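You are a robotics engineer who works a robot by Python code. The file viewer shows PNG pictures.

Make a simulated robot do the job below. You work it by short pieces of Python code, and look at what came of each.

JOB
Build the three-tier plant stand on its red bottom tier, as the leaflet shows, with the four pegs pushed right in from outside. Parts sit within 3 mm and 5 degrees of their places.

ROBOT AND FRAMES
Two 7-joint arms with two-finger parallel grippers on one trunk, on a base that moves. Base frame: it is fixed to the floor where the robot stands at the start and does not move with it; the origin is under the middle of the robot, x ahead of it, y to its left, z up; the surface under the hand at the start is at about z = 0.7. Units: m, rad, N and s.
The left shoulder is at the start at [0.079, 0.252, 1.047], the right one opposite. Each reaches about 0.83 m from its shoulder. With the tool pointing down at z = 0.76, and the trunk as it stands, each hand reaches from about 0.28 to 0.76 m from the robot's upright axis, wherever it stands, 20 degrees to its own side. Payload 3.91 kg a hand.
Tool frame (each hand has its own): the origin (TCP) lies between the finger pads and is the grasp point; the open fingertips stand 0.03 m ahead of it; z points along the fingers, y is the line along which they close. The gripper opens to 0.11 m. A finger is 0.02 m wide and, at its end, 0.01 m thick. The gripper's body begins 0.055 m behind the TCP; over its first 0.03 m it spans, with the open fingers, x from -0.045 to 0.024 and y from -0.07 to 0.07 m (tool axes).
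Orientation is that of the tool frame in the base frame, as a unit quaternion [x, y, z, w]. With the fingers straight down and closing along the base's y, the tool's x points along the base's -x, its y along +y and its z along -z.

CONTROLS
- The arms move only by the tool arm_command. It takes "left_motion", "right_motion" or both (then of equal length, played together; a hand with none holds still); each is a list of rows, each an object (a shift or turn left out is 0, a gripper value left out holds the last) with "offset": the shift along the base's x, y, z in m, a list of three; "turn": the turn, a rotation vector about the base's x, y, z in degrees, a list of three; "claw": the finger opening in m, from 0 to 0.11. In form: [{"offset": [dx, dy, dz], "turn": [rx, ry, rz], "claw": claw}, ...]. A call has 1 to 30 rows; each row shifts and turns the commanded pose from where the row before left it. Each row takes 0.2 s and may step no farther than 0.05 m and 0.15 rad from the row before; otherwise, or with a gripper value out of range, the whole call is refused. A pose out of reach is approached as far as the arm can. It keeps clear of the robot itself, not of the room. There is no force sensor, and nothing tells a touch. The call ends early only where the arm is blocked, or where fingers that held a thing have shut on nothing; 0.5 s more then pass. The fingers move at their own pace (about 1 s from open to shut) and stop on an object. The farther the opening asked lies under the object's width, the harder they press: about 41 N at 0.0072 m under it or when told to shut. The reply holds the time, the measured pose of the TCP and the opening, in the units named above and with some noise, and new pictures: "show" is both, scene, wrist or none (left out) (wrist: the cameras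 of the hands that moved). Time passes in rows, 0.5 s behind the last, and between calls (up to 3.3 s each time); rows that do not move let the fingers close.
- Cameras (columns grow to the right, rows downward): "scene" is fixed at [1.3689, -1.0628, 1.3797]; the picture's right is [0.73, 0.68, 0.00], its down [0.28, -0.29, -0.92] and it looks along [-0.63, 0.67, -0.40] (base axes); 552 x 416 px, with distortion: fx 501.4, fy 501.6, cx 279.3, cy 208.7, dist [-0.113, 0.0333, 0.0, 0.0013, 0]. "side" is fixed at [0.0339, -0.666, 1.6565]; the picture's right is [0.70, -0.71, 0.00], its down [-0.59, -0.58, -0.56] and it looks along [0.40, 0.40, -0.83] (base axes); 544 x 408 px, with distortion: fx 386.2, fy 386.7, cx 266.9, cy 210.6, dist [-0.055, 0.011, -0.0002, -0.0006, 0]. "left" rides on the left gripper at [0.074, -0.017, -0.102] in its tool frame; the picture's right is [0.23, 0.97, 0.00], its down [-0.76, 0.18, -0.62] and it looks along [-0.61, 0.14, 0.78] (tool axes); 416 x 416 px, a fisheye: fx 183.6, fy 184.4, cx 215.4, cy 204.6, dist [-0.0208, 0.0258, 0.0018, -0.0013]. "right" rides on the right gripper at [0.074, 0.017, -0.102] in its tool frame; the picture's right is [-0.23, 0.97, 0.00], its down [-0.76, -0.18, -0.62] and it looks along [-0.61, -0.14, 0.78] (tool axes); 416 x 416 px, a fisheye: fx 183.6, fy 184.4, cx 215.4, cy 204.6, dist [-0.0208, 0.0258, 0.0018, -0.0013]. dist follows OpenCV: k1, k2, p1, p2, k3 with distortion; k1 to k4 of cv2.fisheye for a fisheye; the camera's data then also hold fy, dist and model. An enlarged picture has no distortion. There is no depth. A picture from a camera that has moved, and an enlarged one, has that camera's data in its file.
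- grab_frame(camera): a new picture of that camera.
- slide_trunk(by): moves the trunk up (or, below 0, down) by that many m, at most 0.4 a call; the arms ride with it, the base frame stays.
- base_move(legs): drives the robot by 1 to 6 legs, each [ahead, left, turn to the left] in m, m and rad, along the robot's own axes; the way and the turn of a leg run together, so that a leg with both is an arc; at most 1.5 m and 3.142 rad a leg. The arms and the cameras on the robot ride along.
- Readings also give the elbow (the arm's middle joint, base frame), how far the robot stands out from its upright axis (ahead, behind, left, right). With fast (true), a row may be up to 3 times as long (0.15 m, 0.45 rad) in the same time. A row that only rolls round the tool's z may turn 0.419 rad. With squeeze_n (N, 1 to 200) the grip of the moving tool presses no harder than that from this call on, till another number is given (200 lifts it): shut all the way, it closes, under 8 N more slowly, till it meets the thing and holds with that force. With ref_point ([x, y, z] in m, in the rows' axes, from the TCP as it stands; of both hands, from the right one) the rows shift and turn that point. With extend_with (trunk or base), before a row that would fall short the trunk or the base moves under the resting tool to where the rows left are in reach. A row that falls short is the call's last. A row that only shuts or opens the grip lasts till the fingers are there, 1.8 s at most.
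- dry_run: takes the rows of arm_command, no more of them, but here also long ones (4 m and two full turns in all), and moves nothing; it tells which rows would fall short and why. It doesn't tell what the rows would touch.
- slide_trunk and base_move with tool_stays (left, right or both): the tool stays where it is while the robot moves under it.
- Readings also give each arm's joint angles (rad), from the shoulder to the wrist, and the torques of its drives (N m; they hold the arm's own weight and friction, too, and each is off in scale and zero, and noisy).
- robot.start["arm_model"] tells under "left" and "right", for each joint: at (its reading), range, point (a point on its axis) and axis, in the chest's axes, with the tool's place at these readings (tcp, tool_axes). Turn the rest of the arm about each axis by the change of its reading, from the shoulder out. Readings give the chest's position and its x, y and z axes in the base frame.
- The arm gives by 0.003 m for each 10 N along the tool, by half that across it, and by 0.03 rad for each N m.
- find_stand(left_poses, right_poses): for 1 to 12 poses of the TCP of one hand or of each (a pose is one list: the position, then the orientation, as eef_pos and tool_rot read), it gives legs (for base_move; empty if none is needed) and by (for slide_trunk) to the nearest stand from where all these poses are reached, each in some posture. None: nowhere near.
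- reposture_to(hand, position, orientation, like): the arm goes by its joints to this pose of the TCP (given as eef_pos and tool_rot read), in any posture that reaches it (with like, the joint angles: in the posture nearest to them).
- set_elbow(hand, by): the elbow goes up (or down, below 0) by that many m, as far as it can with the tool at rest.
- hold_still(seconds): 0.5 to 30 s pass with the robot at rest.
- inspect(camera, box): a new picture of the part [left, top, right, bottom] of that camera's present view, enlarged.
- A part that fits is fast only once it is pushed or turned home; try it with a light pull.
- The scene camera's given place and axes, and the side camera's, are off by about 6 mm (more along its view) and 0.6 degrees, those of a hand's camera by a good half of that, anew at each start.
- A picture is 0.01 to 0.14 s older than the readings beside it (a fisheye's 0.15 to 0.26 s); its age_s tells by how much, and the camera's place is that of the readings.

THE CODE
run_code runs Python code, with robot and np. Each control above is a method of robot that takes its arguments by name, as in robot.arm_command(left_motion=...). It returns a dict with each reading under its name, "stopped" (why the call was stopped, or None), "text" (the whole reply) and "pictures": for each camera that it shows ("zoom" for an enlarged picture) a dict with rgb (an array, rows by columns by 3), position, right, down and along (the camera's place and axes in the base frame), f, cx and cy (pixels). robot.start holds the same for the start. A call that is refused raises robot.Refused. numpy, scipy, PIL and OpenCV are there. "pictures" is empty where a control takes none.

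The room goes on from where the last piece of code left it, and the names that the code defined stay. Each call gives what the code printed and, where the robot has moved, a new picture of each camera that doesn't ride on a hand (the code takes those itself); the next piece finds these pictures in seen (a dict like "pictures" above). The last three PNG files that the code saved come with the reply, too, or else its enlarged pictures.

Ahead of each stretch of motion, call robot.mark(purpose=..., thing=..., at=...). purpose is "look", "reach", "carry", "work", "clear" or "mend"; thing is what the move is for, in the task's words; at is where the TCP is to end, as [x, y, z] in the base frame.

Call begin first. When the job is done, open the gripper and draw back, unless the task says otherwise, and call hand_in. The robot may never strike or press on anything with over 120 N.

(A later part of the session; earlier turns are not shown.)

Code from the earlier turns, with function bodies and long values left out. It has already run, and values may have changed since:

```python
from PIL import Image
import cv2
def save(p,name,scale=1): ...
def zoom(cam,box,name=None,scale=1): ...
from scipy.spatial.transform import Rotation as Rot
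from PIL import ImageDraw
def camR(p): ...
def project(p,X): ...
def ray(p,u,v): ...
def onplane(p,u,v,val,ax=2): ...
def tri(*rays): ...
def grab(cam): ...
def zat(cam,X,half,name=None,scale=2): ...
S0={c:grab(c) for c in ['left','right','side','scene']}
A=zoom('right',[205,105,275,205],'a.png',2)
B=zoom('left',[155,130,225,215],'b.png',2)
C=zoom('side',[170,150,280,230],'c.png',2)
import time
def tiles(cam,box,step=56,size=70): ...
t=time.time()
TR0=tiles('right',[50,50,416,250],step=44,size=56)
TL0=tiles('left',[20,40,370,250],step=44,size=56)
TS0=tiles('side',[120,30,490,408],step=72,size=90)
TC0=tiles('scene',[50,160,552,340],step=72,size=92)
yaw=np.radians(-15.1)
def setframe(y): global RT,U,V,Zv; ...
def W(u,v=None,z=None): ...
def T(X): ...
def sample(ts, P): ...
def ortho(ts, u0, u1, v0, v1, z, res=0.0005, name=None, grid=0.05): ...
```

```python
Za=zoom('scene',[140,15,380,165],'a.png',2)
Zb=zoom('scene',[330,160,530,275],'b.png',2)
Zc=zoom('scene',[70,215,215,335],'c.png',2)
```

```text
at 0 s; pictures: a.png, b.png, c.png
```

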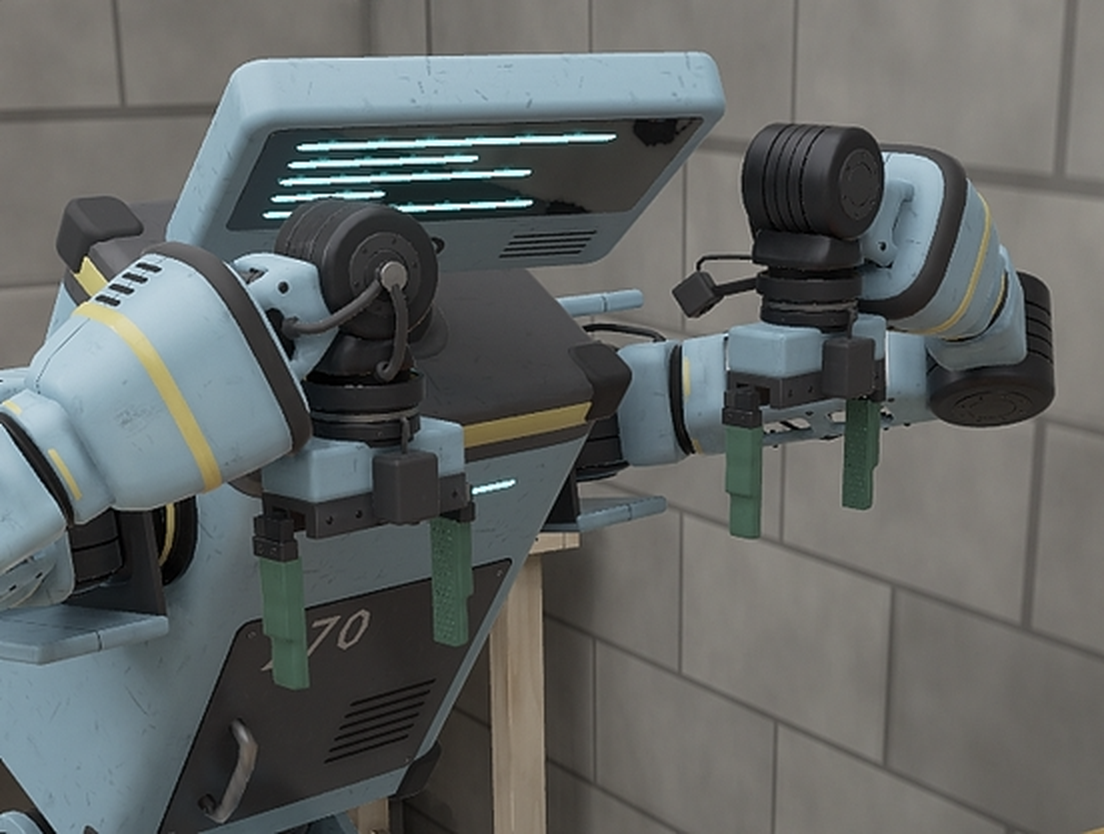

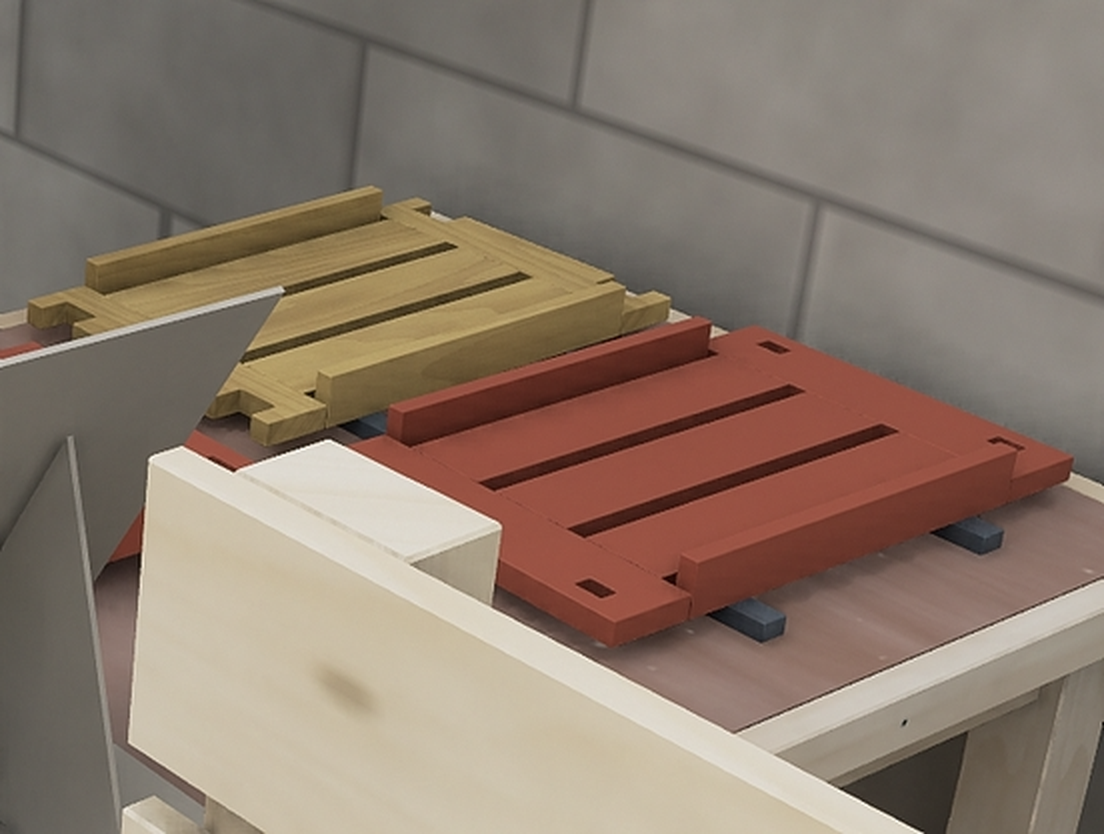

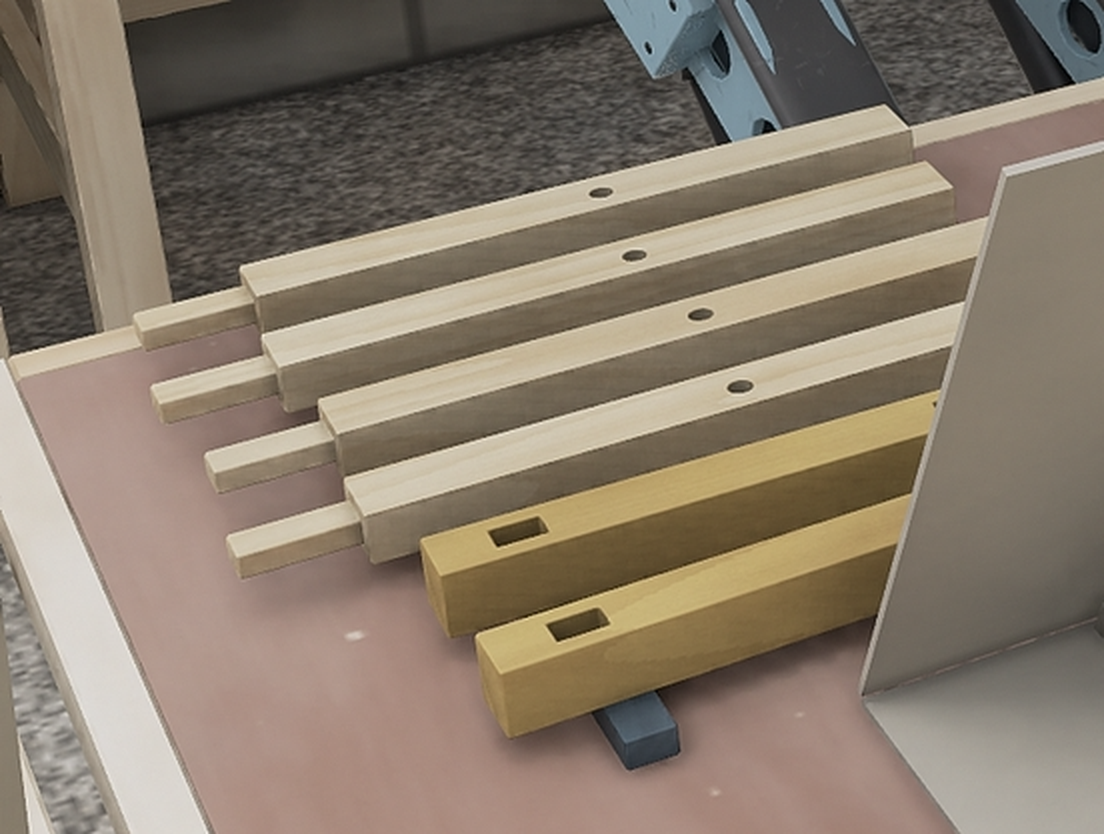

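```python
for i in range(3):
    r=robot.grab_frame(camera='right'); print([k for k in r.keys()], r['pictures']['right']['position'], r['pictures']['right']['along'])
from scipy.optimize import least_squares
def opt(cam,x,y):
    res,u1,v1={'right':(0.0007,0.8,0.35),'left':(0.0008,0.85,0.75),'side':(0.001,0.95,0.8)}[cam]
    X=W(u1-y*res,v1-x*res,0.74); p=S0[cam]; c=(X-p['position'])@camR(p); return c/np.linalg.norm(c)
def zpt(z,x,y,s=2):
    o,d=ray(z,(x+.5)/s-.5,(y+.5)/s-.5); return d@camR(z)
obs=[]
for n,xy in dict(h1=(959,616),h2=(968,534.5),h3=(959.5,452.5),h4=(968.5,370.5),sNR=(620.5,453.5),sFR=(621,219),sNL=(134.5,451.5),r1R=(1116,282),r2R=(1116,192),r1L=(887,277),r2L=(887,194),c1=(632,519),c2=(164,517),tNR=(17,209),w1=(481,539.5)).items(): obs.append(('right',n,opt('right',*xy)))
for n,xy in dict(h1=(1129,586),h2=(1135.5,529),h3=(1129.5,471),sNR=(884.5,471),r1R=(1234,353),r2R=(1234,291),r2L=(1075.5,292),c1=(907,518),c2=(573,516),tNL=(147,291),tFL=(151,133),tFR=(476,141)).items(): obs.append(('side',n,opt('side',*xy)))
for n,xy in dict(sNR=(1050,463),sFR=(1050,260),sNL=(631,462),r1L=(1273,311),r2L=(1273,240),tNR=(510,255),tNL=(105,247),c2=(627,524)).items(): obs.append(('left',n,opt('left',*xy)))
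for n,xy in dict(h1=(600,192),h2=(634,255),h3=(700,314),h4=(740,386),r1R=(517,531),r2R=(577,625)).items(): obs.append(('scene',n,zpt(Zc,*xy)))
for n,xy in dict(tNL=(773,346),tFR=(594,588),tFL=(1005,443)).items(): obs.append(('scene',n,zpt(Zb,*xy)))
cams=['left','right','side','scene']; names=sorted({o[1] for o in obs})
X0=np.array([tri(*[(S0[c]['position'],camR(S0[c])@d) for c,m,d in obs if m==n])[0] for n in names])
def resid(x):
    E=x[:24].reshape(4,6);P=x[24:].reshape(-1,3);r=[]
    for c,n,d in obs:
        e=E[cams.index(c)];R=camR(S0[c]);o=S0[c]['position']+R@e[:3];R=R@Rot.from_rotvec(e[3:]).as_matrix()
        q=(P[names.index(n)]-o)@R;q/=np.linalg.norm(q);r+=list((q-d)/0.0007)
    for i in range(4):
        s=0.55 if i<2 else 1
        r+=list(E[i,:3]/(0.004*s))+list(E[i,3:]/(0.007*s))
    return np.array(r)
sol=least_squares(resid,np.r_[np.zeros(24),X0.ravel()],x_scale=0.001)
print(sol.cost); E0=sol.x[:24].reshape(4,6); print(E0*1000)
for n,P in zip(names,sol.x[24:].reshape(-1,3)): print(n,T(P))
```

```text
['stopped', 'text', 'taken', 'pictures'] [ 0.3235 -0.2207  1.1388] [ 0.6073 -0.1412 -0.7819]
['stopped', 'text', 'taken', 'pictures'] [ 0.3235 -0.2207  1.1388] [ 0.6073 -0.1412 -0.7819]
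['stopped', 'text', 'taken', 'pictures'] [ 0.3235 -0.2207  1.1388] [ 0.6073 -0.1412 -0.7819]
4.234397014328945
[[-0.6381  0.9426  0.2971 -1.3252 -0.4592  0.5307]
 [ 0.0265 -1.5703  0.5246  3.217  -0.0364 -0.5947]
 [ 0.8654 -0.2807 -2.9798  2.7654 -1.5589 -3.6719]
 [ 1.4065 -1.4227  1.2609 -2.1252  7.2972  0.8422]]
c1 [ 0.4379 -0.0907  0.7179]
c2 [0.4387 0.2505 0.7212]
h1 [ 0.3666 -0.3244  0.7327]
h2 [ 0.4245 -0.3307  0.7326]
h3 [ 0.4828 -0.3246  0.7327]
h4 [ 0.5409 -0.3308  0.7327]
r1L [ 0.6039 -0.2709  0.7382]
r1R [ 0.6005 -0.4312  0.7382]
r2L [ 0.6615 -0.2709  0.7383]
r2R [ 0.6634 -0.4311  0.7379]
sFR [ 0.6382 -0.0858  0.7468]
sNL [0.4781 0.2443 0.7498]
sNR [ 0.4779 -0.0854  0.7471]
tFL [0.8241 0.6731 0.7311]
tFR [0.8176 0.3432 0.7298]
tNL [0.6633 0.6773 0.7307]
tNR [0.6555 0.345  0.7315]
w1 [ 10.4095  27.7114 -77.1373]
at 0 s; pictures: none, as the robot has not moved
```

```python
EC={c:E0[i].copy() for i,c in enumerate(cams)}
def corr(p,cam,e=None):
    if isinstance(p,list): return [corr(q,cam,e) for q in p]
    e=EC[cam] if e is None else e
    R=camR(p);u_,s_,vt=np.linalg.svd(R);R=u_@vt
    q=dict(p);q['position']=p['position']+R@e[:3];R=R@Rot.from_rotvec(e[3:]).as_matrix()
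    q['right'],q['down'],q['along']=R.T
    return q
ortho(corr(TR0,'right'),0.33,0.69,-0.52,-0.18,0.7327,0.0003,'a.png',grid=0.02)
ortho(corr(TL0,'left'),0.33,0.70,0.18,0.45,0.731,0.0003,'b.png',grid=0.02)
ortho(corr(TC0,'scene'),0.33,0.88,0.28,0.74,0.731,0.0005,'c.png',grid=0.05);
```

```text
at 0 s; pictures: a.png, b.png, c.png
```

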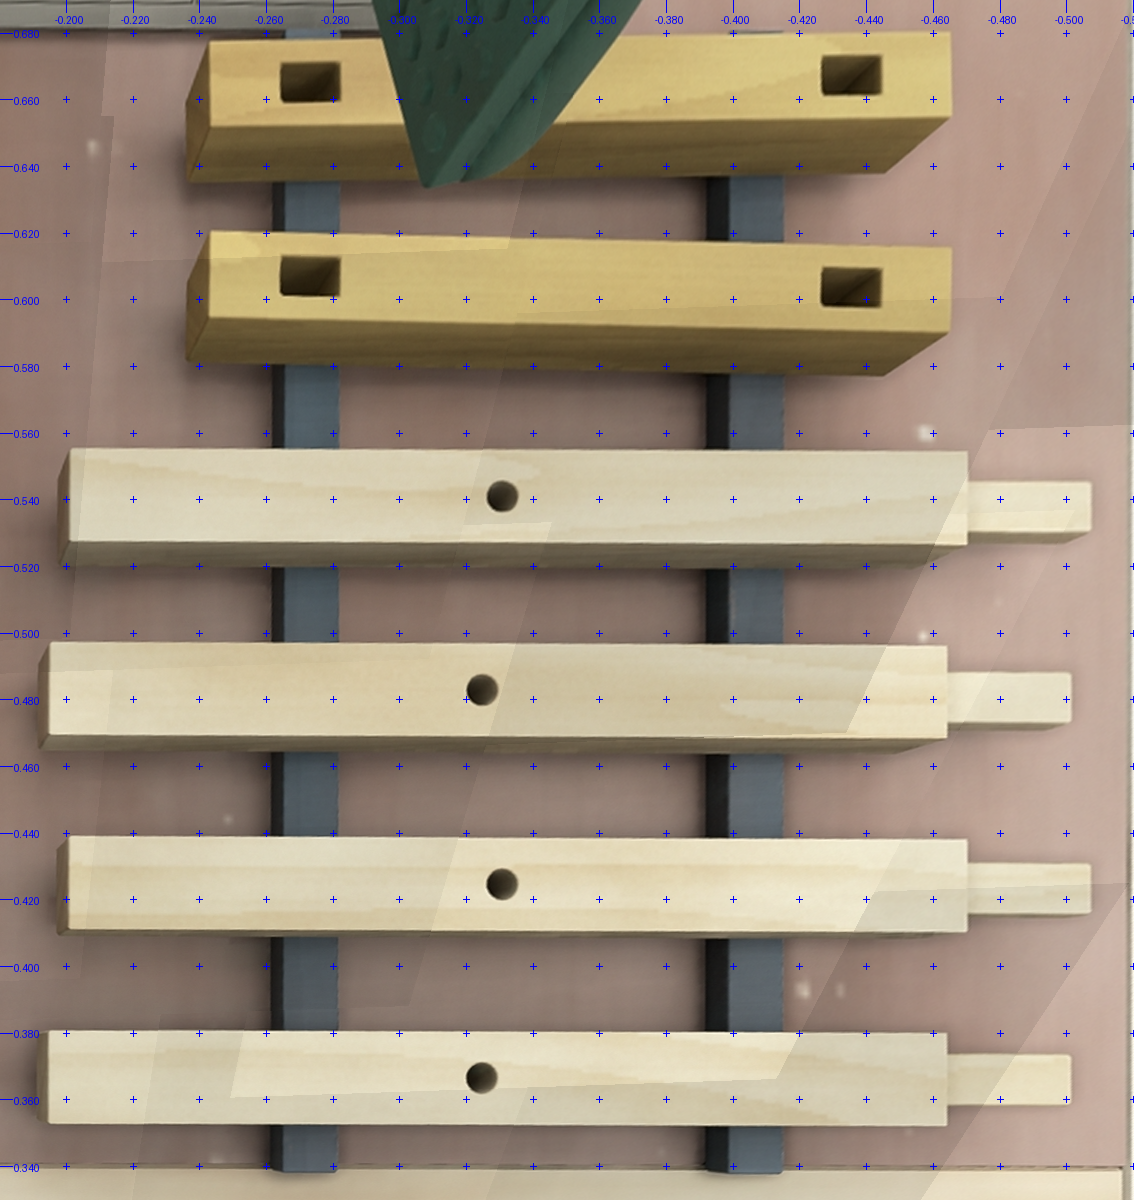

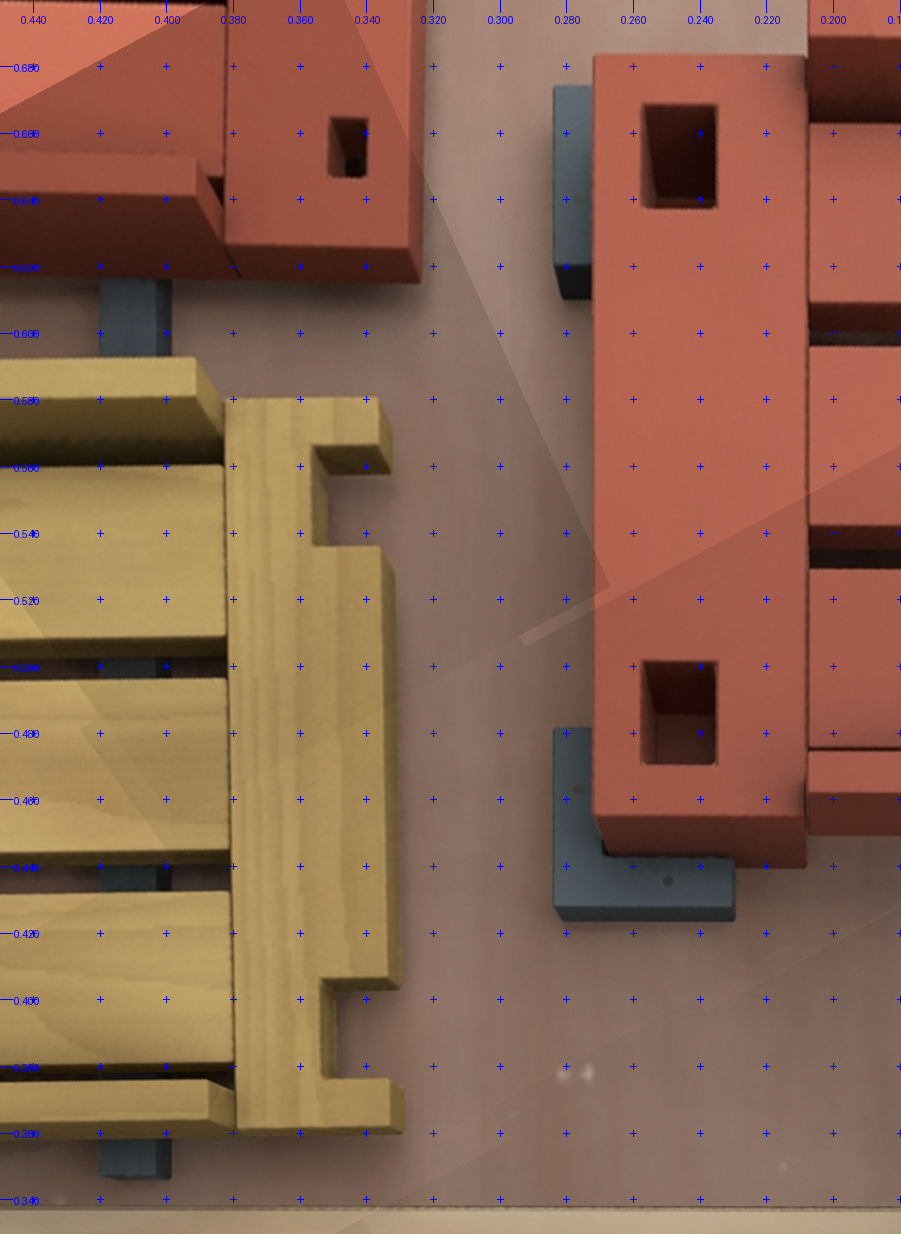

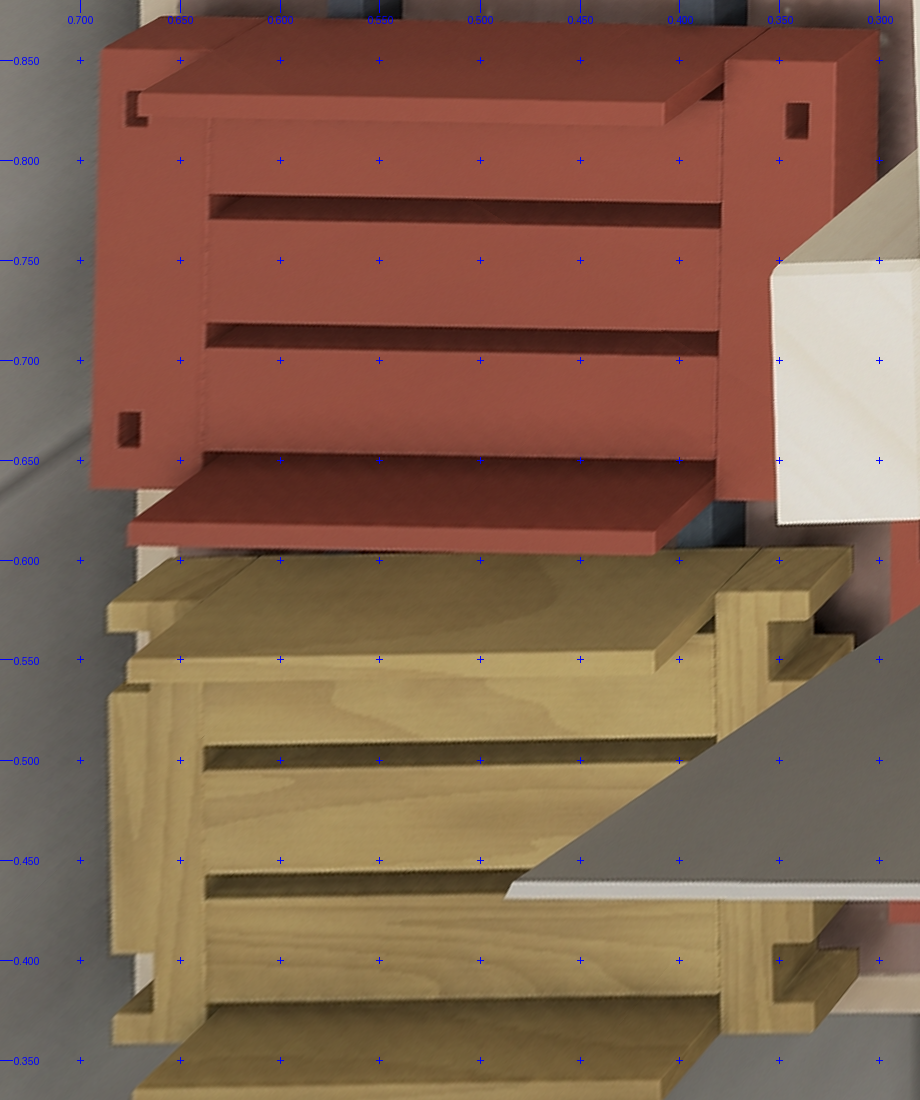

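```python
lib=r'''
import numpy as np, cv2
from scipy.ndimage import gaussian_filter1d
def rect(x0,x1,y0,y1,z): 
    return [((x0,y0,z),(x1,y0,z)),((x1,y0,z),(x1,y1,z)),((x1,y1,z),(x0,y1,z)),((x0,y1,z),(x0,y0,z))]
def bedges(b):
    x0,x1,y0,y1,z0,z1=b
    return rect(x0,x1,y0,y1,z0)+rect(x0,x1,y0,y1,z1)+[((x,y,z0),(x,y,z1)) for x in(x0,x1) for y in(y0,y1)]
def sb(x0,x1,y0,y1,z0,z1): return (min(x0,x1),max(x0,x1),min(y0,y1),max(y0,y1),min(z0,z1),max(z0,z1))
def circ(c,a,b,r,n=12):
    c,a,b=map(np.array,(c,a,b));E=[]
    for k in range(n):
        t=2*np.pi*k/n;m=c+r*(a*np.cos(t)+b*np.sin(t));d=(-a*np.sin(t)+b*np.cos(t))*r*0.12
        E.append((tuple(m-d),tuple(m+d)))
    return E
def m_leg(D):  # origin: foot centre, z up, x 28 mm, hole along y
    a,b=D['l_a'],D['l_b'];L=D['l_L']
    B=[sb(-a,a,-b,b,0,L),sb(-D['l_ta'],D['l_ta'],-D['l_tb'],D['l_tb'],L,L+D['l_tl'])]
    E=bedges(B[0])+bedges(B[1])[4:]
    for s in(-1,1): E+=circ((0,s*b,D['l_h']),(1,0,0),(0,0,1),D['l_r'])
    return B,E
def m_rail(D): # origin: top centre, x long
    B=[sb(-D['r_a'],D['r_a'],-D['r_b'],D['r_b'],-D['r_h'],0)];E=bedges(B[0])
    for s in(-1,1):E+=rect(s*D['sx']-D['h_a'],s*D['sx']+D['h_a'],-D['h_b'],D['h_b'],0)
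    return B,E
def deck(D,y):
    B=[sb(-0.09,0.09,-y,y,-D['t_h'],0)];E=[]
    for s in(-1,1):
        for x in (D['d_1'],D['d_2']):E.append(((s*x,-y,0),(s*x,y,0)))
        B.append(sb(s*D['d_3'],s*D['d_4'],-y,y,-D['t_h'],D['d_h']));E+=rect(s*D['d_3'],s*D['d_4'],-y,y,D['d_h'])
    return B,E
def m_bot(D):
    B,E=deck(D,D['d_y'])
    for s in(-1,1):
        b=sb(-D['b_a'],D['b_a'],s*D['d_y'],s*D['b_b'],-0.045,0);B.append(b)
        E+=rect(-D['b_a'],D['b_a'],s*D['d_y'],s*D['b_b'],0)[1:]
        for t in(-1,1):E+=rect(t*D['sx']-D['s_a'],t*D['sx']+D['s_a'],s*D['sy']-D['s_b'],s*D['sy']+D['s_b'],0)
    return B,E
def m_top(D):
    B,E=deck(D,D['d_y'])
    for s in(-1,1):
        B.append(sb(-D['t_a'],D['t_a'],s*D['d_y'],s*D['t_b'],-D['t_h'],0))
        for z in(0,-D['t_h']):E+=rect(-D['t_a'],D['t_a'],s*D['d_y'],s*D['t_b'],z)[1:]
        for t in(-1,1):E+=rect(t*D['sx']-D['h_a'],t*D['sx']+D['h_a'],s*D['sy']-D['h_b'],s*D['sy']+D['h_b'],0)
    return B,E
def m_mid(D):
    B,E=deck(D,D['d_y']);a,b,n,w=D['m_a'],D['m_b'],D['m_n'],D['m_w'];sx=D['sx'];h=D['t_h']
    for s in(-1,1):
        B+=[sb(-a,a,s*D['d_y'],s*n,-h,0),sb(-sx+w,sx-w,s*n,s*b,-h,0),sb(sx+w,a,s*n,s*b,-h,0),sb(-sx-w,-a,s*n,s*b,-h,0)]
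        P=[(-a,D['d_y']),(-a,b),(-sx-w,b),(-sx-w,n),(-sx+w,n),(-sx+w,b),(sx-w,b),(sx-w,n),(sx+w,n),(sx+w,b),(a,b),(a,D['d_y'])]
        for z in(0,-h):E+=[((P[i][0],s*P[i][1],z),(P[i+1][0],s*P[i+1][1],z)) for i in range(len(P)-1)]
    return B,E
MODELS=dict(leg=m_leg,rail=m_rail,bot=m_bot,top=m_top,mid=m_mid)
def kind(n): return ''.join(c for c in n.split('_')[0] if not c.isdigit())
def H(R=None,t=None):
    M=np.eye(4)
    if R is not None:M[:3,:3]=R
    if t is not None:M[:3,3]=t
    return M
def H6(e): return H(cv2.Rodrigues(np.array(e[3:],float))[0],e[:3])
def ap(M,X): return np.array(X,float)@M[:3,:3].T+M[:3,3]
def inv(M): return H(M[:3,:3].T,-M[:3,:3].T@M[:3,3])
def orth(R):
    u,s,vt=np.linalg.svd(R);return u@vt
def hidden(o,X,boxes,eps=0.0004):
    hid=np.zeros(len(X),bool)
    for M,B in boxes:
        Mi=inv(M);oo=ap(Mi,o);d=ap(Mi,X)-oo;d=np.where(abs(d)<1e-9,1e-9,d)
        for b in B:
            lo=np.array(b[0::2])+eps;hi=np.array(b[1::2])-eps
            t0=(lo-oo)/d;t1=(hi-oo)/d
            tn=np.minimum(t0,t1).max(1);tf=np.maximum(t0,t1).min(1)
            hid|=(tn<tf)&(tn<1)&(tf>0)
    return hid
'''
exec(lib)
DIM=dict(l_a=.014,l_b=.010,l_L=.27,l_ta=.008,l_tb=.005,l_tl=.04,l_h=.13,l_r=.0048,r_a=.11,r_b=.013,r_h=.026,sx=.08,sy=.165,h_a=.009,h_b=.006,
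 d_1=.026,d_2=.038,d_3=.095,d_4=.107,d_h=.02,d_y=.128,t_h=.016,b_a=.11,b_b=.19,s_a=.015,s_b=.011,t_a=.11,t_b=.183,m_a=.109,m_b=.175,m_n=.154,m_w=.015)
VIEWS={}   # name -> dict(cam, tiles, G (given cam pose), e (own error), tools)
def addview(name,cam,ts,parts,occ=None):
    p=ts[0];VIEWS[name]=dict(cam=cam,tiles=ts,G=H(orth(camR(p)),p['position']),e=np.zeros(6),parts=list(parts),occ=occ or [],M={})
def vpose(v,EC_=None,e=None):
    return v['G']@H6((EC_ or EC)[v['cam']])@H6(v['e'] if e is None else e)
def vtiles(name):
    v=VIEWS[name];C=vpose(v);out=[]
    for p in v['tiles']:
        q=dict(p);q['position']=C[:3,3];q['right'],q['down'],q['along']=C[:3,:3].T;out.append(q)
    return out
POSE={}
def Rz(deg): return Rot.from_euler('z',deg,degrees=True).as_matrix()
def Rx(deg): return Rot.from_euler('x',deg,degrees=True).as_matrix()
def Ry(deg): return Rot.from_euler('y',deg,degrees=True).as_matrix()
POSE['bot']=H(RT,W(0.558,0.0795,0.748))
for i,(u,v) in enumerate([(0.3666,-0.3244),(0.4245,-0.3307),(0.4828,-0.3246),(0.5409,-0.3308)]):
    POSE['leg%d'%(i+1)]=H(RT@Rx(90),W(u,v+0.13,0.7227))
POSE['rail1']=H(RT@Rz(90-1.2),W(0.6022,-0.351,0.7382));POSE['rail2']=H(RT@Rz(90+0.7),W(0.6625,-0.351,0.7382))
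POSE['top']=H(RT@Rz(-1.0),W(0.7395,0.5097,0.7305));POSE['mid']=H(RT@Rz(0.9),W(0.469,0.5095,0.7305))
def handboxes(M,gap):
    g=gap/2
    return (M,[sb(-0.013,0.013,s*(g-0.003),s*(g+0.02),-0.06,0.034) for s in(-1,1)]+[sb(-0.047,0.028,-0.078,0.078,-0.085,-0.052)])
def measure(vn,parts=None,rng=0.003,step=0.008,thr=0.05):
    v=VIEWS[vn];ts=vtiles(vn);C=vpose(v);o=C[:3,3]
    boxes=[(POSE[n],MODELS[kind(n)](DIM)[0]) for n in v['parts']]+v['occ']
    for n in (parts or v['parts']):
        if n not in v['parts']: continue
        E=np.array(MODELS[kind(n)](DIM)[1]);A=ap(POSE[n],E[:,0]);B=ap(POSE[n],E[:,1]);S=[]
        for i in range(len(E)):
            L=np.linalg.norm(B[i]-A[i]);k=1 if L<0.004 else int(np.clip(round(L/step),2,12))
            for j in range(k):
                t=(j+.5)/k
                if k>1: t=0.1+0.8*t if L<0.05 else t
                S.append((i,A[i]+(B[i]-A[i])*t,(B[i]-A[i])/L,min(L/k*0.35,0.003)))
        X=np.array([s[1] for s in S]);hid=hidden(o,X,boxes);out=[]
        for (i,x,d,hl),h in zip(S,hid):
            if h:continue
            w=x-o;dist=np.linalg.norm(w);w/=dist;nn=np.cross(d,w)
            if np.linalg.norm(nn)<0.25 or w@C[:3,2]<0.2:continue
            nn/=np.linalg.norm(nn);r=rng*dist/0.5
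            best=None
            cor=np.array([x+a*hl*d+b*(r+dist*0.004)*nn for a in(-1,1) for b in(-1,1)])
            for p in ts:
                if best is not None and p['f']<=best['f']:continue
                uv=project(p,cor);Hh,Ww=p['rgb'].shape[:2]
                if uv.min()>1 and uv[:,0].max()<Ww-2 and uv[:,1].max()<Hh-2:best=p
            if best is None:continue
            uv=project(best,[x,x+nn*1e-3]);px=1e-3/np.linalg.norm(uv[1]-uv[0])
            m=int(r/(px/3))+9;tt=np.arange(-m,m+1)*px/3
            P=x+np.linspace(-hl,hl,7)[:,None,None]*d+tt[None,:,None]*nn
            uv=project(best,P.reshape(-1,3)).reshape(7,-1,2).astype(np.float32)
            im=cv2.remap(best['rgb'],uv[...,0],uv[...,1],cv2.INTER_LINEAR).astype(float).mean(0)
            if ((im[:,1]>im[:,0]*1.12+2)&(im[:,1]>im[:,2])).any():continue
            if ((im[:,2]>im[:,0]*1.1)&(im[:,2]>150)).any():continue
            g=np.linalg.norm(gaussian_filter1d(im,2.2,axis=0,order=1,mode='nearest'),axis=1)*3/(im.mean()+25)
            pk=[j for j in range(8,len(g)-8) if g[j]>=g[j-1] and g[j]>g[j+1] and g[j]>thr]
            if not pk:continue
            j=max(pk,key=lambda j:g[j]*np.exp(-0.5*(tt[j]/(r*0.8))**2))
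            t=tt[j]+px/3*0.5*(g[j-1]-g[j+1])/(g[j-1]-2*g[j]+g[j+1])
            q=(x+t*nn-o)@C[:3,:3];out.append((i,*(q/np.linalg.norm(q)),np.hypot(0.00025,px*0.3)/dist,dist))
        v['M'][n]=np.array(out).reshape(-1,6)
def edgeres(C,Mp,E,m):
    K=inv(C)@Mp;idx=m[:,0].astype(int);N=np.cross(ap(K,E[idx,0]),ap(K,E[idx,1]));N/=np.linalg.norm(N,axis=1)[:,None]
    return (N*m[:,1:4]).sum(1)/m[:,4]
def overlay(vn,center,half,name,parts=None,size=900,dots=True,up=None):
    v=VIEWS[vn];C=vpose(v);o=C[:3,3];a=np.array(center)-o;dist=np.linalg.norm(a);a/=dist
    dn=C[:3,1] if up is None else -np.array(up);r=np.cross(dn,a);r/=np.linalg.norm(r);dn=np.cross(a,r)
    p=dict(position=o,right=r,down=dn,along=a,f=size/2/(half/dist),cx=size/2-.5,cy=size/2-.5)
    g=(np.arange(size)-p['cx'])/p['f'];P=o+a+g[None,:,None]*r+g[:,None,None]*dn
    im=sample(vtiles(vn),P).copy();p['rgb']=im.copy()
    boxes=[(POSE[n],MODELS[kind(n)](DIM)[0]) for n in v['parts']]
    for n in (v['parts'] if parts is None else parts):
        E=np.array(MODELS[kind(n)](DIM)[1])
        X=np.concatenate([np.linspace(e[0],e[1],max(2,int(np.linalg.norm(e[1]-e[0])/(half/90)))) for e in E]);X=ap(POSE[n],X)
        X=X[~hidden(o,X,boxes)&((X-o)@a>0.01)]
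        if len(X):
            for u_,v_ in project(p,X):
                if 0<=u_<size-1 and 0<=v_<size-1: im[int(round(v_)),int(round(u_))]=(0,255,255);im[int(round(v_)),int(round(u_))-1]=(0,0,255)
        if dots and n in v['M'] and len(v['M'][n]):
            for u_,v_ in project(p,ap(C,v['M'][n][:,1:4])):
                if 0<=u_<size and 0<=v_<size: cv2.circle(im,(int(round(u_)),int(round(v_))),2,(0,255,0),-1)
    if name: Image.fromarray(im).save(name)
    return p
def toolH(r,h): return H(Rot.from_quat(r[h+'_tool_rot']).as_matrix(),r[h+'_eef_pos'])
allp=list(POSE)
hb=[handboxes(toolH(robot.start,h),0.11) for h in('left','right')]
addview('R0','right',TR0,allp,hb);addview('L0','left',TL0,allp,hb)
addview('S0','side',TS0,allp,hb);addview('C0','scene',TC0,[n for n in allp if n!='bot'],hb)
t=time.time()
for vn in VIEWS: measure(vn,rng=0.003 if vn[0] in 'RL' else 0.0015); print(vn,{n:len(m) for n,m in VIEWS[vn]['M'].items()},time.time()-t)
overlay('R0',W(0.5,-0.25,0.73),0.28,'a.png',size=1100);overlay('L0',W(0.55,0.35,0.73),0.28,'b.png',size=1100);overlay('S0',W(0.55,0.35,0.73),0.28,'c.png',size=1100);
```

```text
R0 {'bot': 145, 'leg1': 70, 'leg2': 72, 'leg3': 75, 'leg4': 77, 'rail1': 65, 'rail2': 49, 'top': 73, 'mid': 197} 0.9298462867736816
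L0 {'bot': 170, 'leg1': 26, 'leg2': 25, 'leg3': 42, 'leg4': 49, 'rail1': 46, 'rail2': 53, 'top': 34, 'mid': 177} 1.9714555740356445
S0 {'bot': 90, 'leg1': 68, 'leg2': 69, 'leg3': 65, 'leg4': 52, 'rail1': 46, 'rail2': 65, 'top': 142, 'mid': 149} 2.84968900680542
C0 {'leg1': 72, 'leg2': 73, 'leg3': 65, 'leg4': 65, 'rail1': 43, 'rail2': 43, 'top': 165, 'mid': 204} 3.223017454147339
at 0 s; pictures: a.png, b.png, c.png
```

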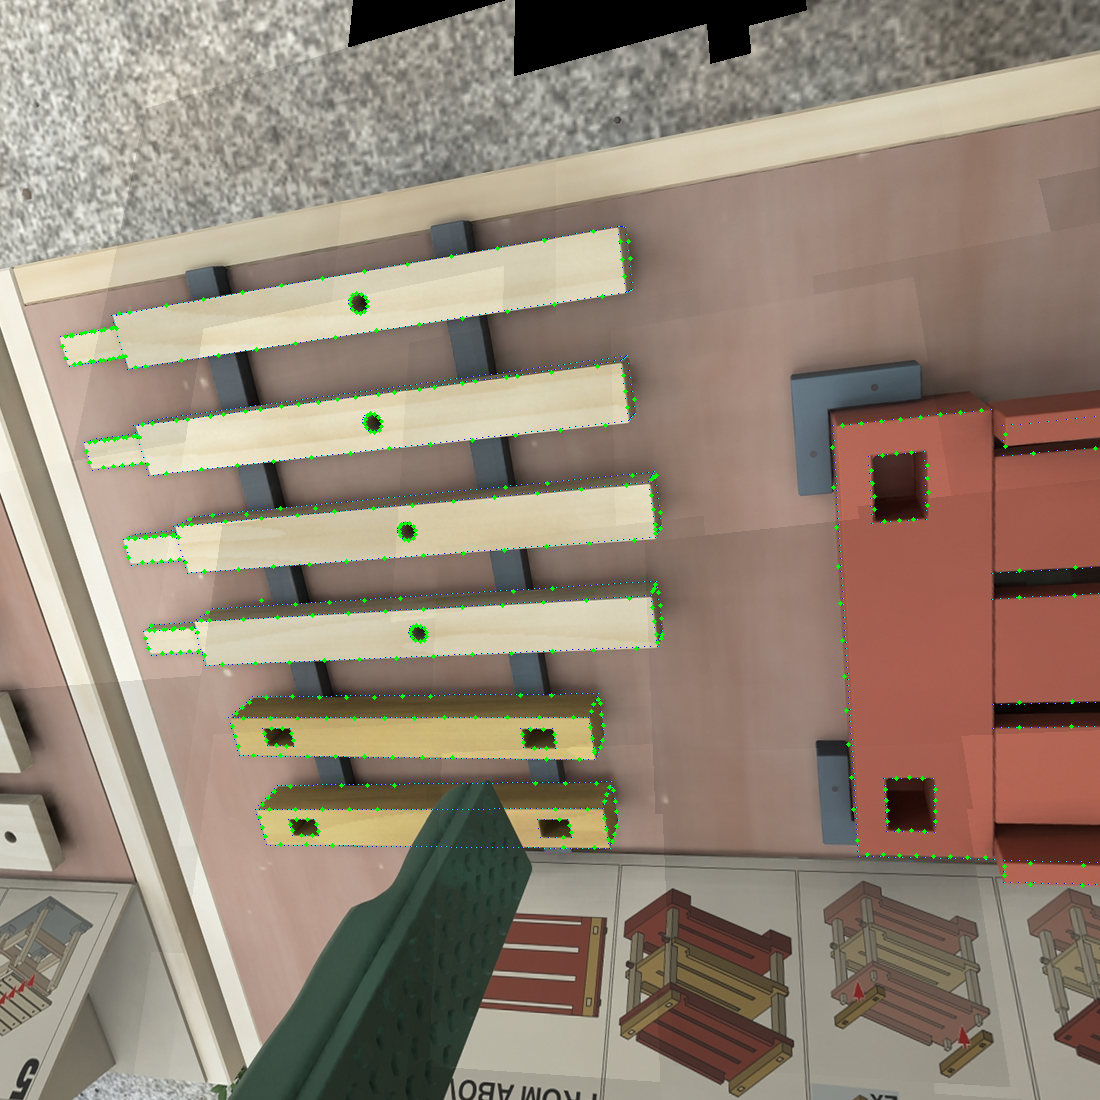

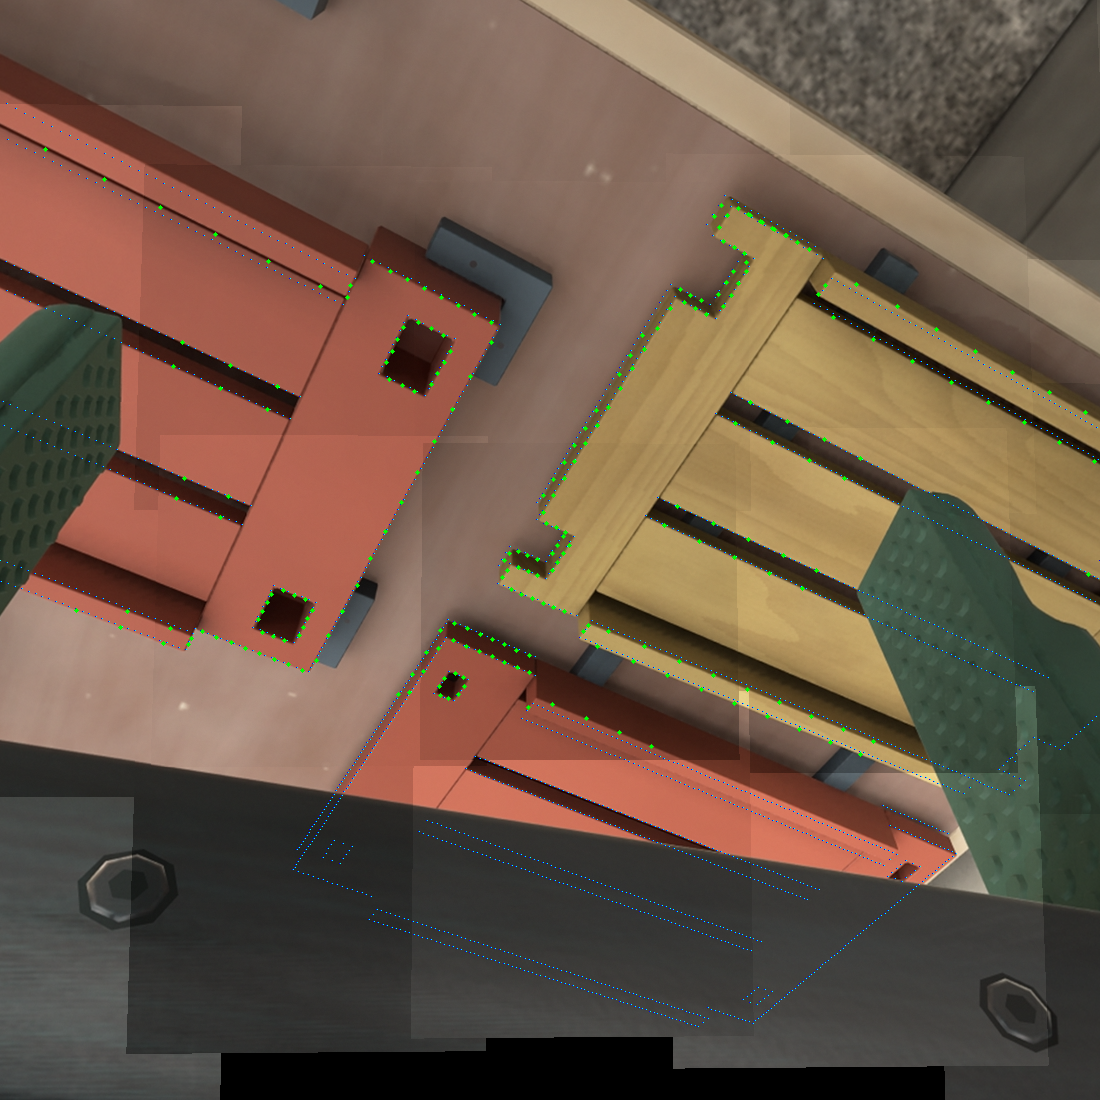

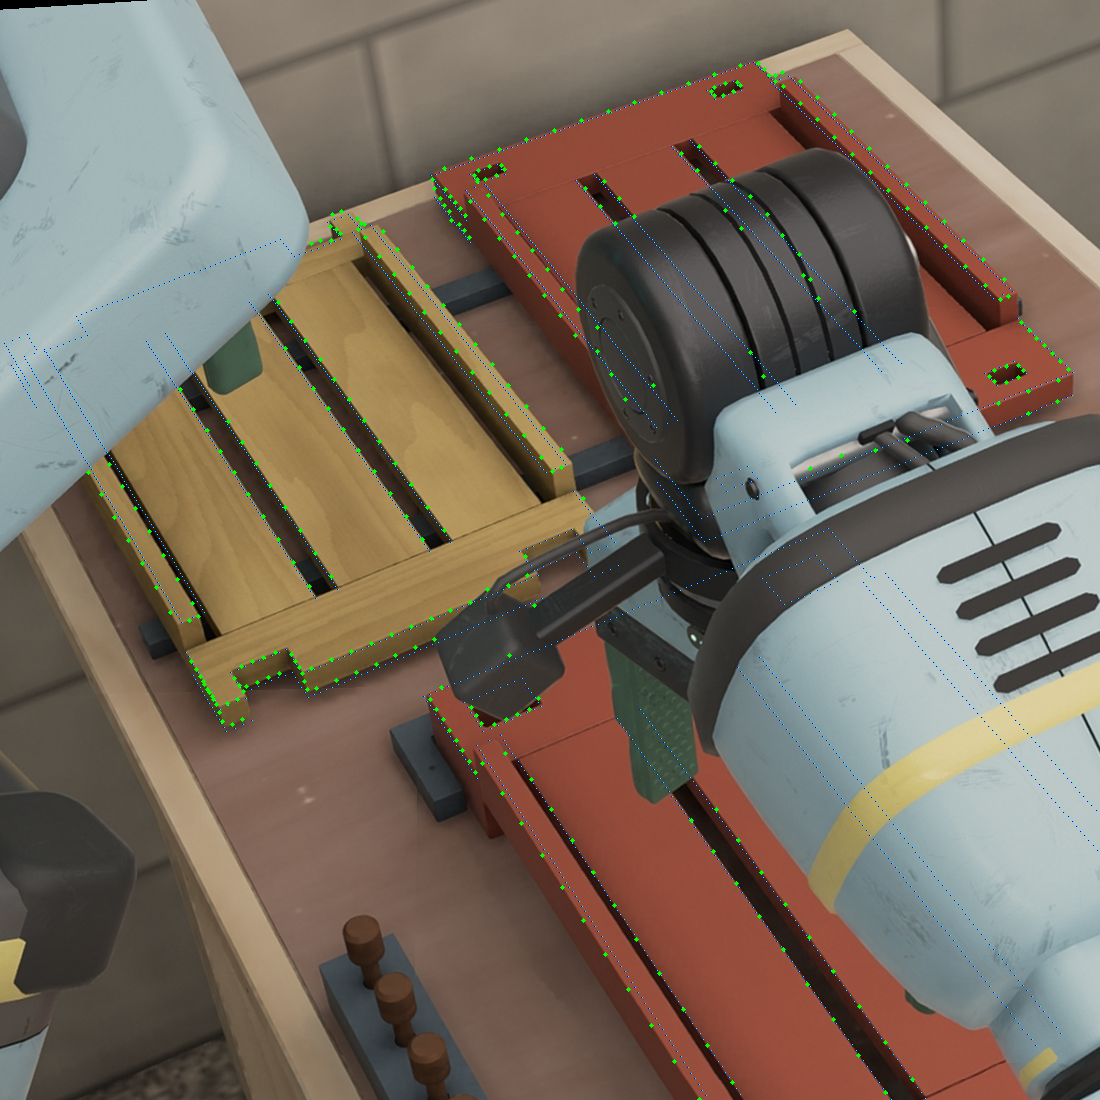

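```python
def deck(D,y,k):
    B=[sb(-0.09,0.09,-y,y,-D['t_h'],0)];E=[]
    for s in(-1,1):
        for x in (D['d_1'],D['d_2']):E.append(((s*x,-y,0),(s*x,y,0)))
        B.append(sb(s*(D[k]-D['d_w']),s*D[k],-y,y,-D['t_h'],D['d_h']));E+=rect(s*(D[k]-D['d_w']),s*D[k],-y,y,D['d_h'])
    return B,E
src=lib[lib.index('def m_bot'):lib.index('def kind')].replace("def m_bot(D):\n    B,E=deck(D,D['d_y'])","def m_bot(D):\n    B,E=deck(D,D['d_y'],'d_b')").replace("def m_top(D):\n    B,E=deck(D,D['d_y'])","def m_top(D):\n    B,E=deck(D,D['d_y'],'d_t')").replace("B,E=deck(D,D['d_y']);a","B,E=deck(D,D['d_y'],'d_m');a")
exec(src)
DIM.update(d_w=.012,d_b=.11,d_t=.11,d_m=.109);DIM.pop('d_3');DIM.pop('d_4')
FLAT=set(allp)
def solve(views,fcams=(),fviews=(),fparts=(),fdims=(),iters=6,extra=None,verbose=True,only=None,vsig=(0.0004,0.001),psig=None):
    blocks=[('c',c,6) for c in fcams]+[('v',v,6) for v in fviews]+[('p',p,4 if p in FLAT else 6) for p in fparts]+[('d',d,1) for d in fdims]
    def unpack(x):
        ec=dict(EC);ve={v:VIEWS[v]['e'] for v in VIEWS};po=dict(POSE);di=dict(DIM);i=0;pr=[]
        for k,n,s in blocks:
            y=x[i:i+s];i+=s
            if k=='c':
                ec[n]=EC[n]+y;sc=0.55 if n in('left','right') else 1;pr+=list(ec[n]/(sc*np.array([.004,.004,.006,.007,.007,.007])))
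            elif k=='v': ve[n]=VIEWS[n]['e']+y;pr+=list(ve[n]/np.repeat(VIEWS[n].get('sig',vsig),3))
            elif k=='p':
                rv=[0,0,y[3]] if s==4 else y[3:];po[n]=H(cv2.Rodrigues(np.array(rv,float))[0]@POSE[n][:3,:3],POSE[n][:3,3]+y[:3]);pr+=list(y/(0.02 if psig is None else np.repeat(psig,3)[:s]))
            else: di[n]=DIM[n]+y[0];pr.append(y[0]/0.002)
        return ec,ve,po,di,pr
    def f(x,det=False):
        ec,ve,po,di,pr=unpack(x);Es={};r=[];D_={}
        for vn in views:
            v=VIEWS[vn];C=vpose(v,ec,ve[vn])
            for n,m in v['M'].items():
                if not len(m) or (only and n not in only):continue
                k=kind(n)
                if k not in Es:Es[k]=np.array(MODELS[k](di)[1])
                r.append(edgeres(C,po[n],Es[k],m));D_[vn,n]=r[-1]
        if det:return D_
        if extra: pr=pr+list(extra(ec,ve,po,di))
        return np.concatenate(r),np.array(pr)
    n=sum(b[2] for b in blocks);x=np.zeros(n)
    for it in range(iters):
        r,pr=f(x);r0=np.r_[r,pr];J=np.zeros((len(r0),n))
        for i in range(n):
            y=x.copy();y[i]+=1e-6;J[:,i]=(np.r_[f(y)]-r0)/1e-6
        for jt in range(4):
            if jt==0:dx=np.zeros(n)
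            rr=r0+J@dx;c=max(1.2,5*0.5**it)
            w=np.r_[1/(1+(rr[:len(r)]/c)**2)**(1 if it<2 else 1.5)*0.4,np.ones(len(pr))]
            A=(J*w[:,None]).T@J;dx=-np.linalg.solve(A,(J*w[:,None]).T@r0)
        x+=dx
    sd=np.sqrt(np.diag(np.linalg.inv(A)));D_=f(x,True)
    ec,ve,po,di,pr=unpack(x);EC.update(ec);POSE.update(po);DIM.update(di)
    for v in fviews:VIEWS[v]['e']=ve[v]
    if verbose:
        i=0
        for k,nm,s in blocks:
            y=np.round(sd[i:i+s]*1000,1);i+=s
            if k=='c':print(nm,np.round(EC[nm]*1000,1),'+-',y)
            elif k=='v':print(nm,np.round(VIEWS[nm]['e']*1000,1),'+-',y)
            elif k=='p':print(nm,ps(POSE[nm]),'+-',y)
        if fdims:print({d:round(DIM[d]*1000,2) for d in fdims})
        print({vn:(sum(int((abs(r)<2).sum()) for (a,b),r in D_.items() if a==vn),sum(len(r) for (a,b),r in D_.items() if a==vn),round(float(np.median(abs(np.concatenate([r for (a,b),r in D_.items() if a==vn])))),2)) for vn in views if any(a==vn for a,b in D_)})
def ps(M): return 'T%s rot%s'%(T(M[:3,3]),np.round(Rot.from_matrix(RT.T@M[:3,:3]).as_euler('xyz',degrees=True),2))
V0=['R0','L0','S0','C0']
fd=[d for d in DIM if d not in('sy',)]
for k,rg in enumerate([0.003,0.0015,0.001]):
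    for vn in V0: measure(vn,rng=rg if vn[0] in 'RL' else rg/2)
    solve(V0,cams,(),allp,fd if k else (),verbose=k==2,iters=4)
```

```text
left [-1.   2.2  1.   3.7 -1.3 -1.2] +- [1.4 1.5 1.9 0.7 1.1 1.4]
right [-0.5 -2.3  1.6  1.5 -0.9 -3.4] +- [1.4 1.4 1.8 0.6 1.1 1.4]
side [ 1.1 -1.1 -0.8  1.4 -1.  -6.8] +- [1.8 1.4 1.8 0.4 1.1 1.4]
scene [-0.8 -4.   6.9 -4.4  7.8  0.1] +- [2.6 1.8 1.6 0.3 1.6 0.7]
bot T[0.5585 0.0788 0.7471] rot[ 0.    0.   -0.07] +- [1.6 1.4 1.7 1.7]
leg1 T[ 0.3681 -0.1956  0.7236] rot[90.    0.   -0.09] +- [1.6 1.4 1.7 1.8]
leg2 T[ 0.4261 -0.2016  0.7236] rot[90.    0.   -0.08] +- [1.6 1.4 1.7 1.8]
leg3 T[ 0.4841 -0.1956  0.7236] rot[90.    0.   -0.09] +- [1.6 1.4 1.7 1.8]
leg4 T[ 0.5421 -0.2017  0.7235] rot[90.    0.   -0.08] +- [1.6 1.4 1.7 1.8]
rail1 T[ 0.6028 -0.3513  0.7392] rot[ 0.  0. 89.] +- [1.6 1.4 1.7 1.9]
rail2 T[ 0.6627 -0.3513  0.7392] rot[ 0.    0.   90.97] +- [1.6 1.4 1.7 1.9]
top T[0.7388 0.5084 0.7291] rot[ 0.    0.   -1.09] +- [1.9 1.6 1.7 1.8]
mid T[0.469  0.5087 0.729 ] rot[0.   0.   0.93] +- [1.9 1.4 1.7 1.7]
{'l_a': np.float64(13.93), 'l_b': np.float64(9.93), 'l_L': np.float64(269.07), 'l_ta': np.float64(7.72), 'l_tb': np.float64(4.58), 'l_tl': np.float64(41.85), 'l_h': np.float64(129.49), 'l_r': np.float64(4.64), 'r_a': np.float64(109.54), 'r_b': np.float64(12.71), 'r_h': np.float64(25.03), 'sx': np.float64(79.93), 'h_a': np.float64(8.92), 'h_b': np.float64(5.82), 'd_1': np.float64(25.73), 'd_2': np.float64(38.26), 'd_h': np.float64(18.02), 'd_y': np.float64(127.84), 't_h': np.float64(14.58), 'b_a': np.float64(109.49), 'b_b': np.float64(189.44), 's_a': np.float64(14.94), 's_b': np.float64(10.97), 't_a': np.float64(109.6), 't_b': np.float64(183.72), 'm_a': np.float64(109.72), 'm_b': np.float64(174.74), 'm_n': np.float64(154.16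), 'm_w': np.float64(15.1), 'd_w': np.float64(11.43), 'd_b': np.float64(109.62), 'd_t': np.float64(109.61), 'd_m': np.float64(109.66)}
{'R0': (818, 827, 0.29), 'L0': (620, 629, 0.26), 'S0': (689, 714, 0.27), 'C0': (708, 735, 0.33)}
at 0 s; pictures: none, as the robot has not moved
```

```python
def plane(ts,O,ex,ey,x0,x1,y0,y1,res,grid=0.01,name=None):
    xs=np.arange(x0,x1,res);ys=np.arange(y1,y0,-res)
    P=np.array(O)+xs[None,:,None]*np.array(ex)+ys[:,None,None]*np.array(ey)
    I=Image.fromarray(sample(ts,P));d=ImageDraw.Draw(I)
    for g in np.arange(np.ceil(y0/grid)*grid,y1,grid):
        y=(y1-g)/res; d.text((2,y-5),'%.0f'%(g*1000),fill=(255,255,0))
        for h in np.arange(np.ceil(x0/grid)*grid,x1,grid):
            x=(h-x0)/res; d.line([(x-2,y),(x+2,y)],fill=(0,255,255)); d.line([(x,y-2),(x,y+2)],fill=(0,255,255))
    for h in np.arange(np.ceil(x0/grid)*grid,x1,grid): d.text(((h-x0)/res-8,2),'%.0f'%(h*1000),fill=(255,255,0))
    if name:I.save(name)
    return np.array(I)
def cat(ims,name,ax=1):
    m=max(i.shape[1-ax] for i in ims)
    ims=[np.pad(i,[(0,m-i.shape[0]) if ax==1 else (0,4),(0,4) if ax==1 else (0,m-i.shape[1]),(0,0)]) for i in ims]
    Image.fromarray(np.concatenate(ims,ax)).save(name)
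cat([plane(vtiles(v),W(0.365,0,0),V,Zv,-0.01,0.17,0.69,0.79,0.0002) for v in('S0','C0')],'a.png',0)
cat([plane(vtiles(v),W(0,0,0.768),V,U,-0.01,0.17,0.33,0.40,0.0002) for v in('L0','R0','S0')],'b.png',0)
TR=toolH(robot.start,'right');TL=toolH(robot.start,'left')
fr=[corr(zat('scene',ap(TR,[0,0,z]),40),'scene') for z in(-0.02,-0.1,-0.2)];fl=[corr(zat('scene',ap(TL,[0,0,z]),40),'scene') for z in(-0.02,-0.12,-0.22)]
cat([plane(fr,ap(TR,[-0.01,0,0]),TR[:3,1],-TR[:3,2],-0.1,0.1,-0.04,0.14,0.0003),plane(fl,ap(TL,[0,-0.017,0]),TL[:3,0],-TL[:3,2],-0.1,0.13,-0.04,0.3,0.0005,0.02)],'c.png')
# leaflet corners
sc=corr(S0['scene'],'scene');sd=corr(S0['side'],'side')
for n,a,b in [('top right',(207,239),(446,177)),('top left',(382,194),(340,78)),('bottom right',(187,317),(371,260))]:
    X,e=tri(ray(sc,*a),ray(sd,*b));print(n,T(X),e)
```

```text
top right [ 0.8524 -0.3525  0.9682] [0.1, 0.1]
top left [0.8525 0.067  0.9653] [1.1, 1.1]
bottom right [ 0.7023 -0.3536  0.7027] [3.6, 3.6]
at 0 s; pictures: a.png, b.png, c.png
```

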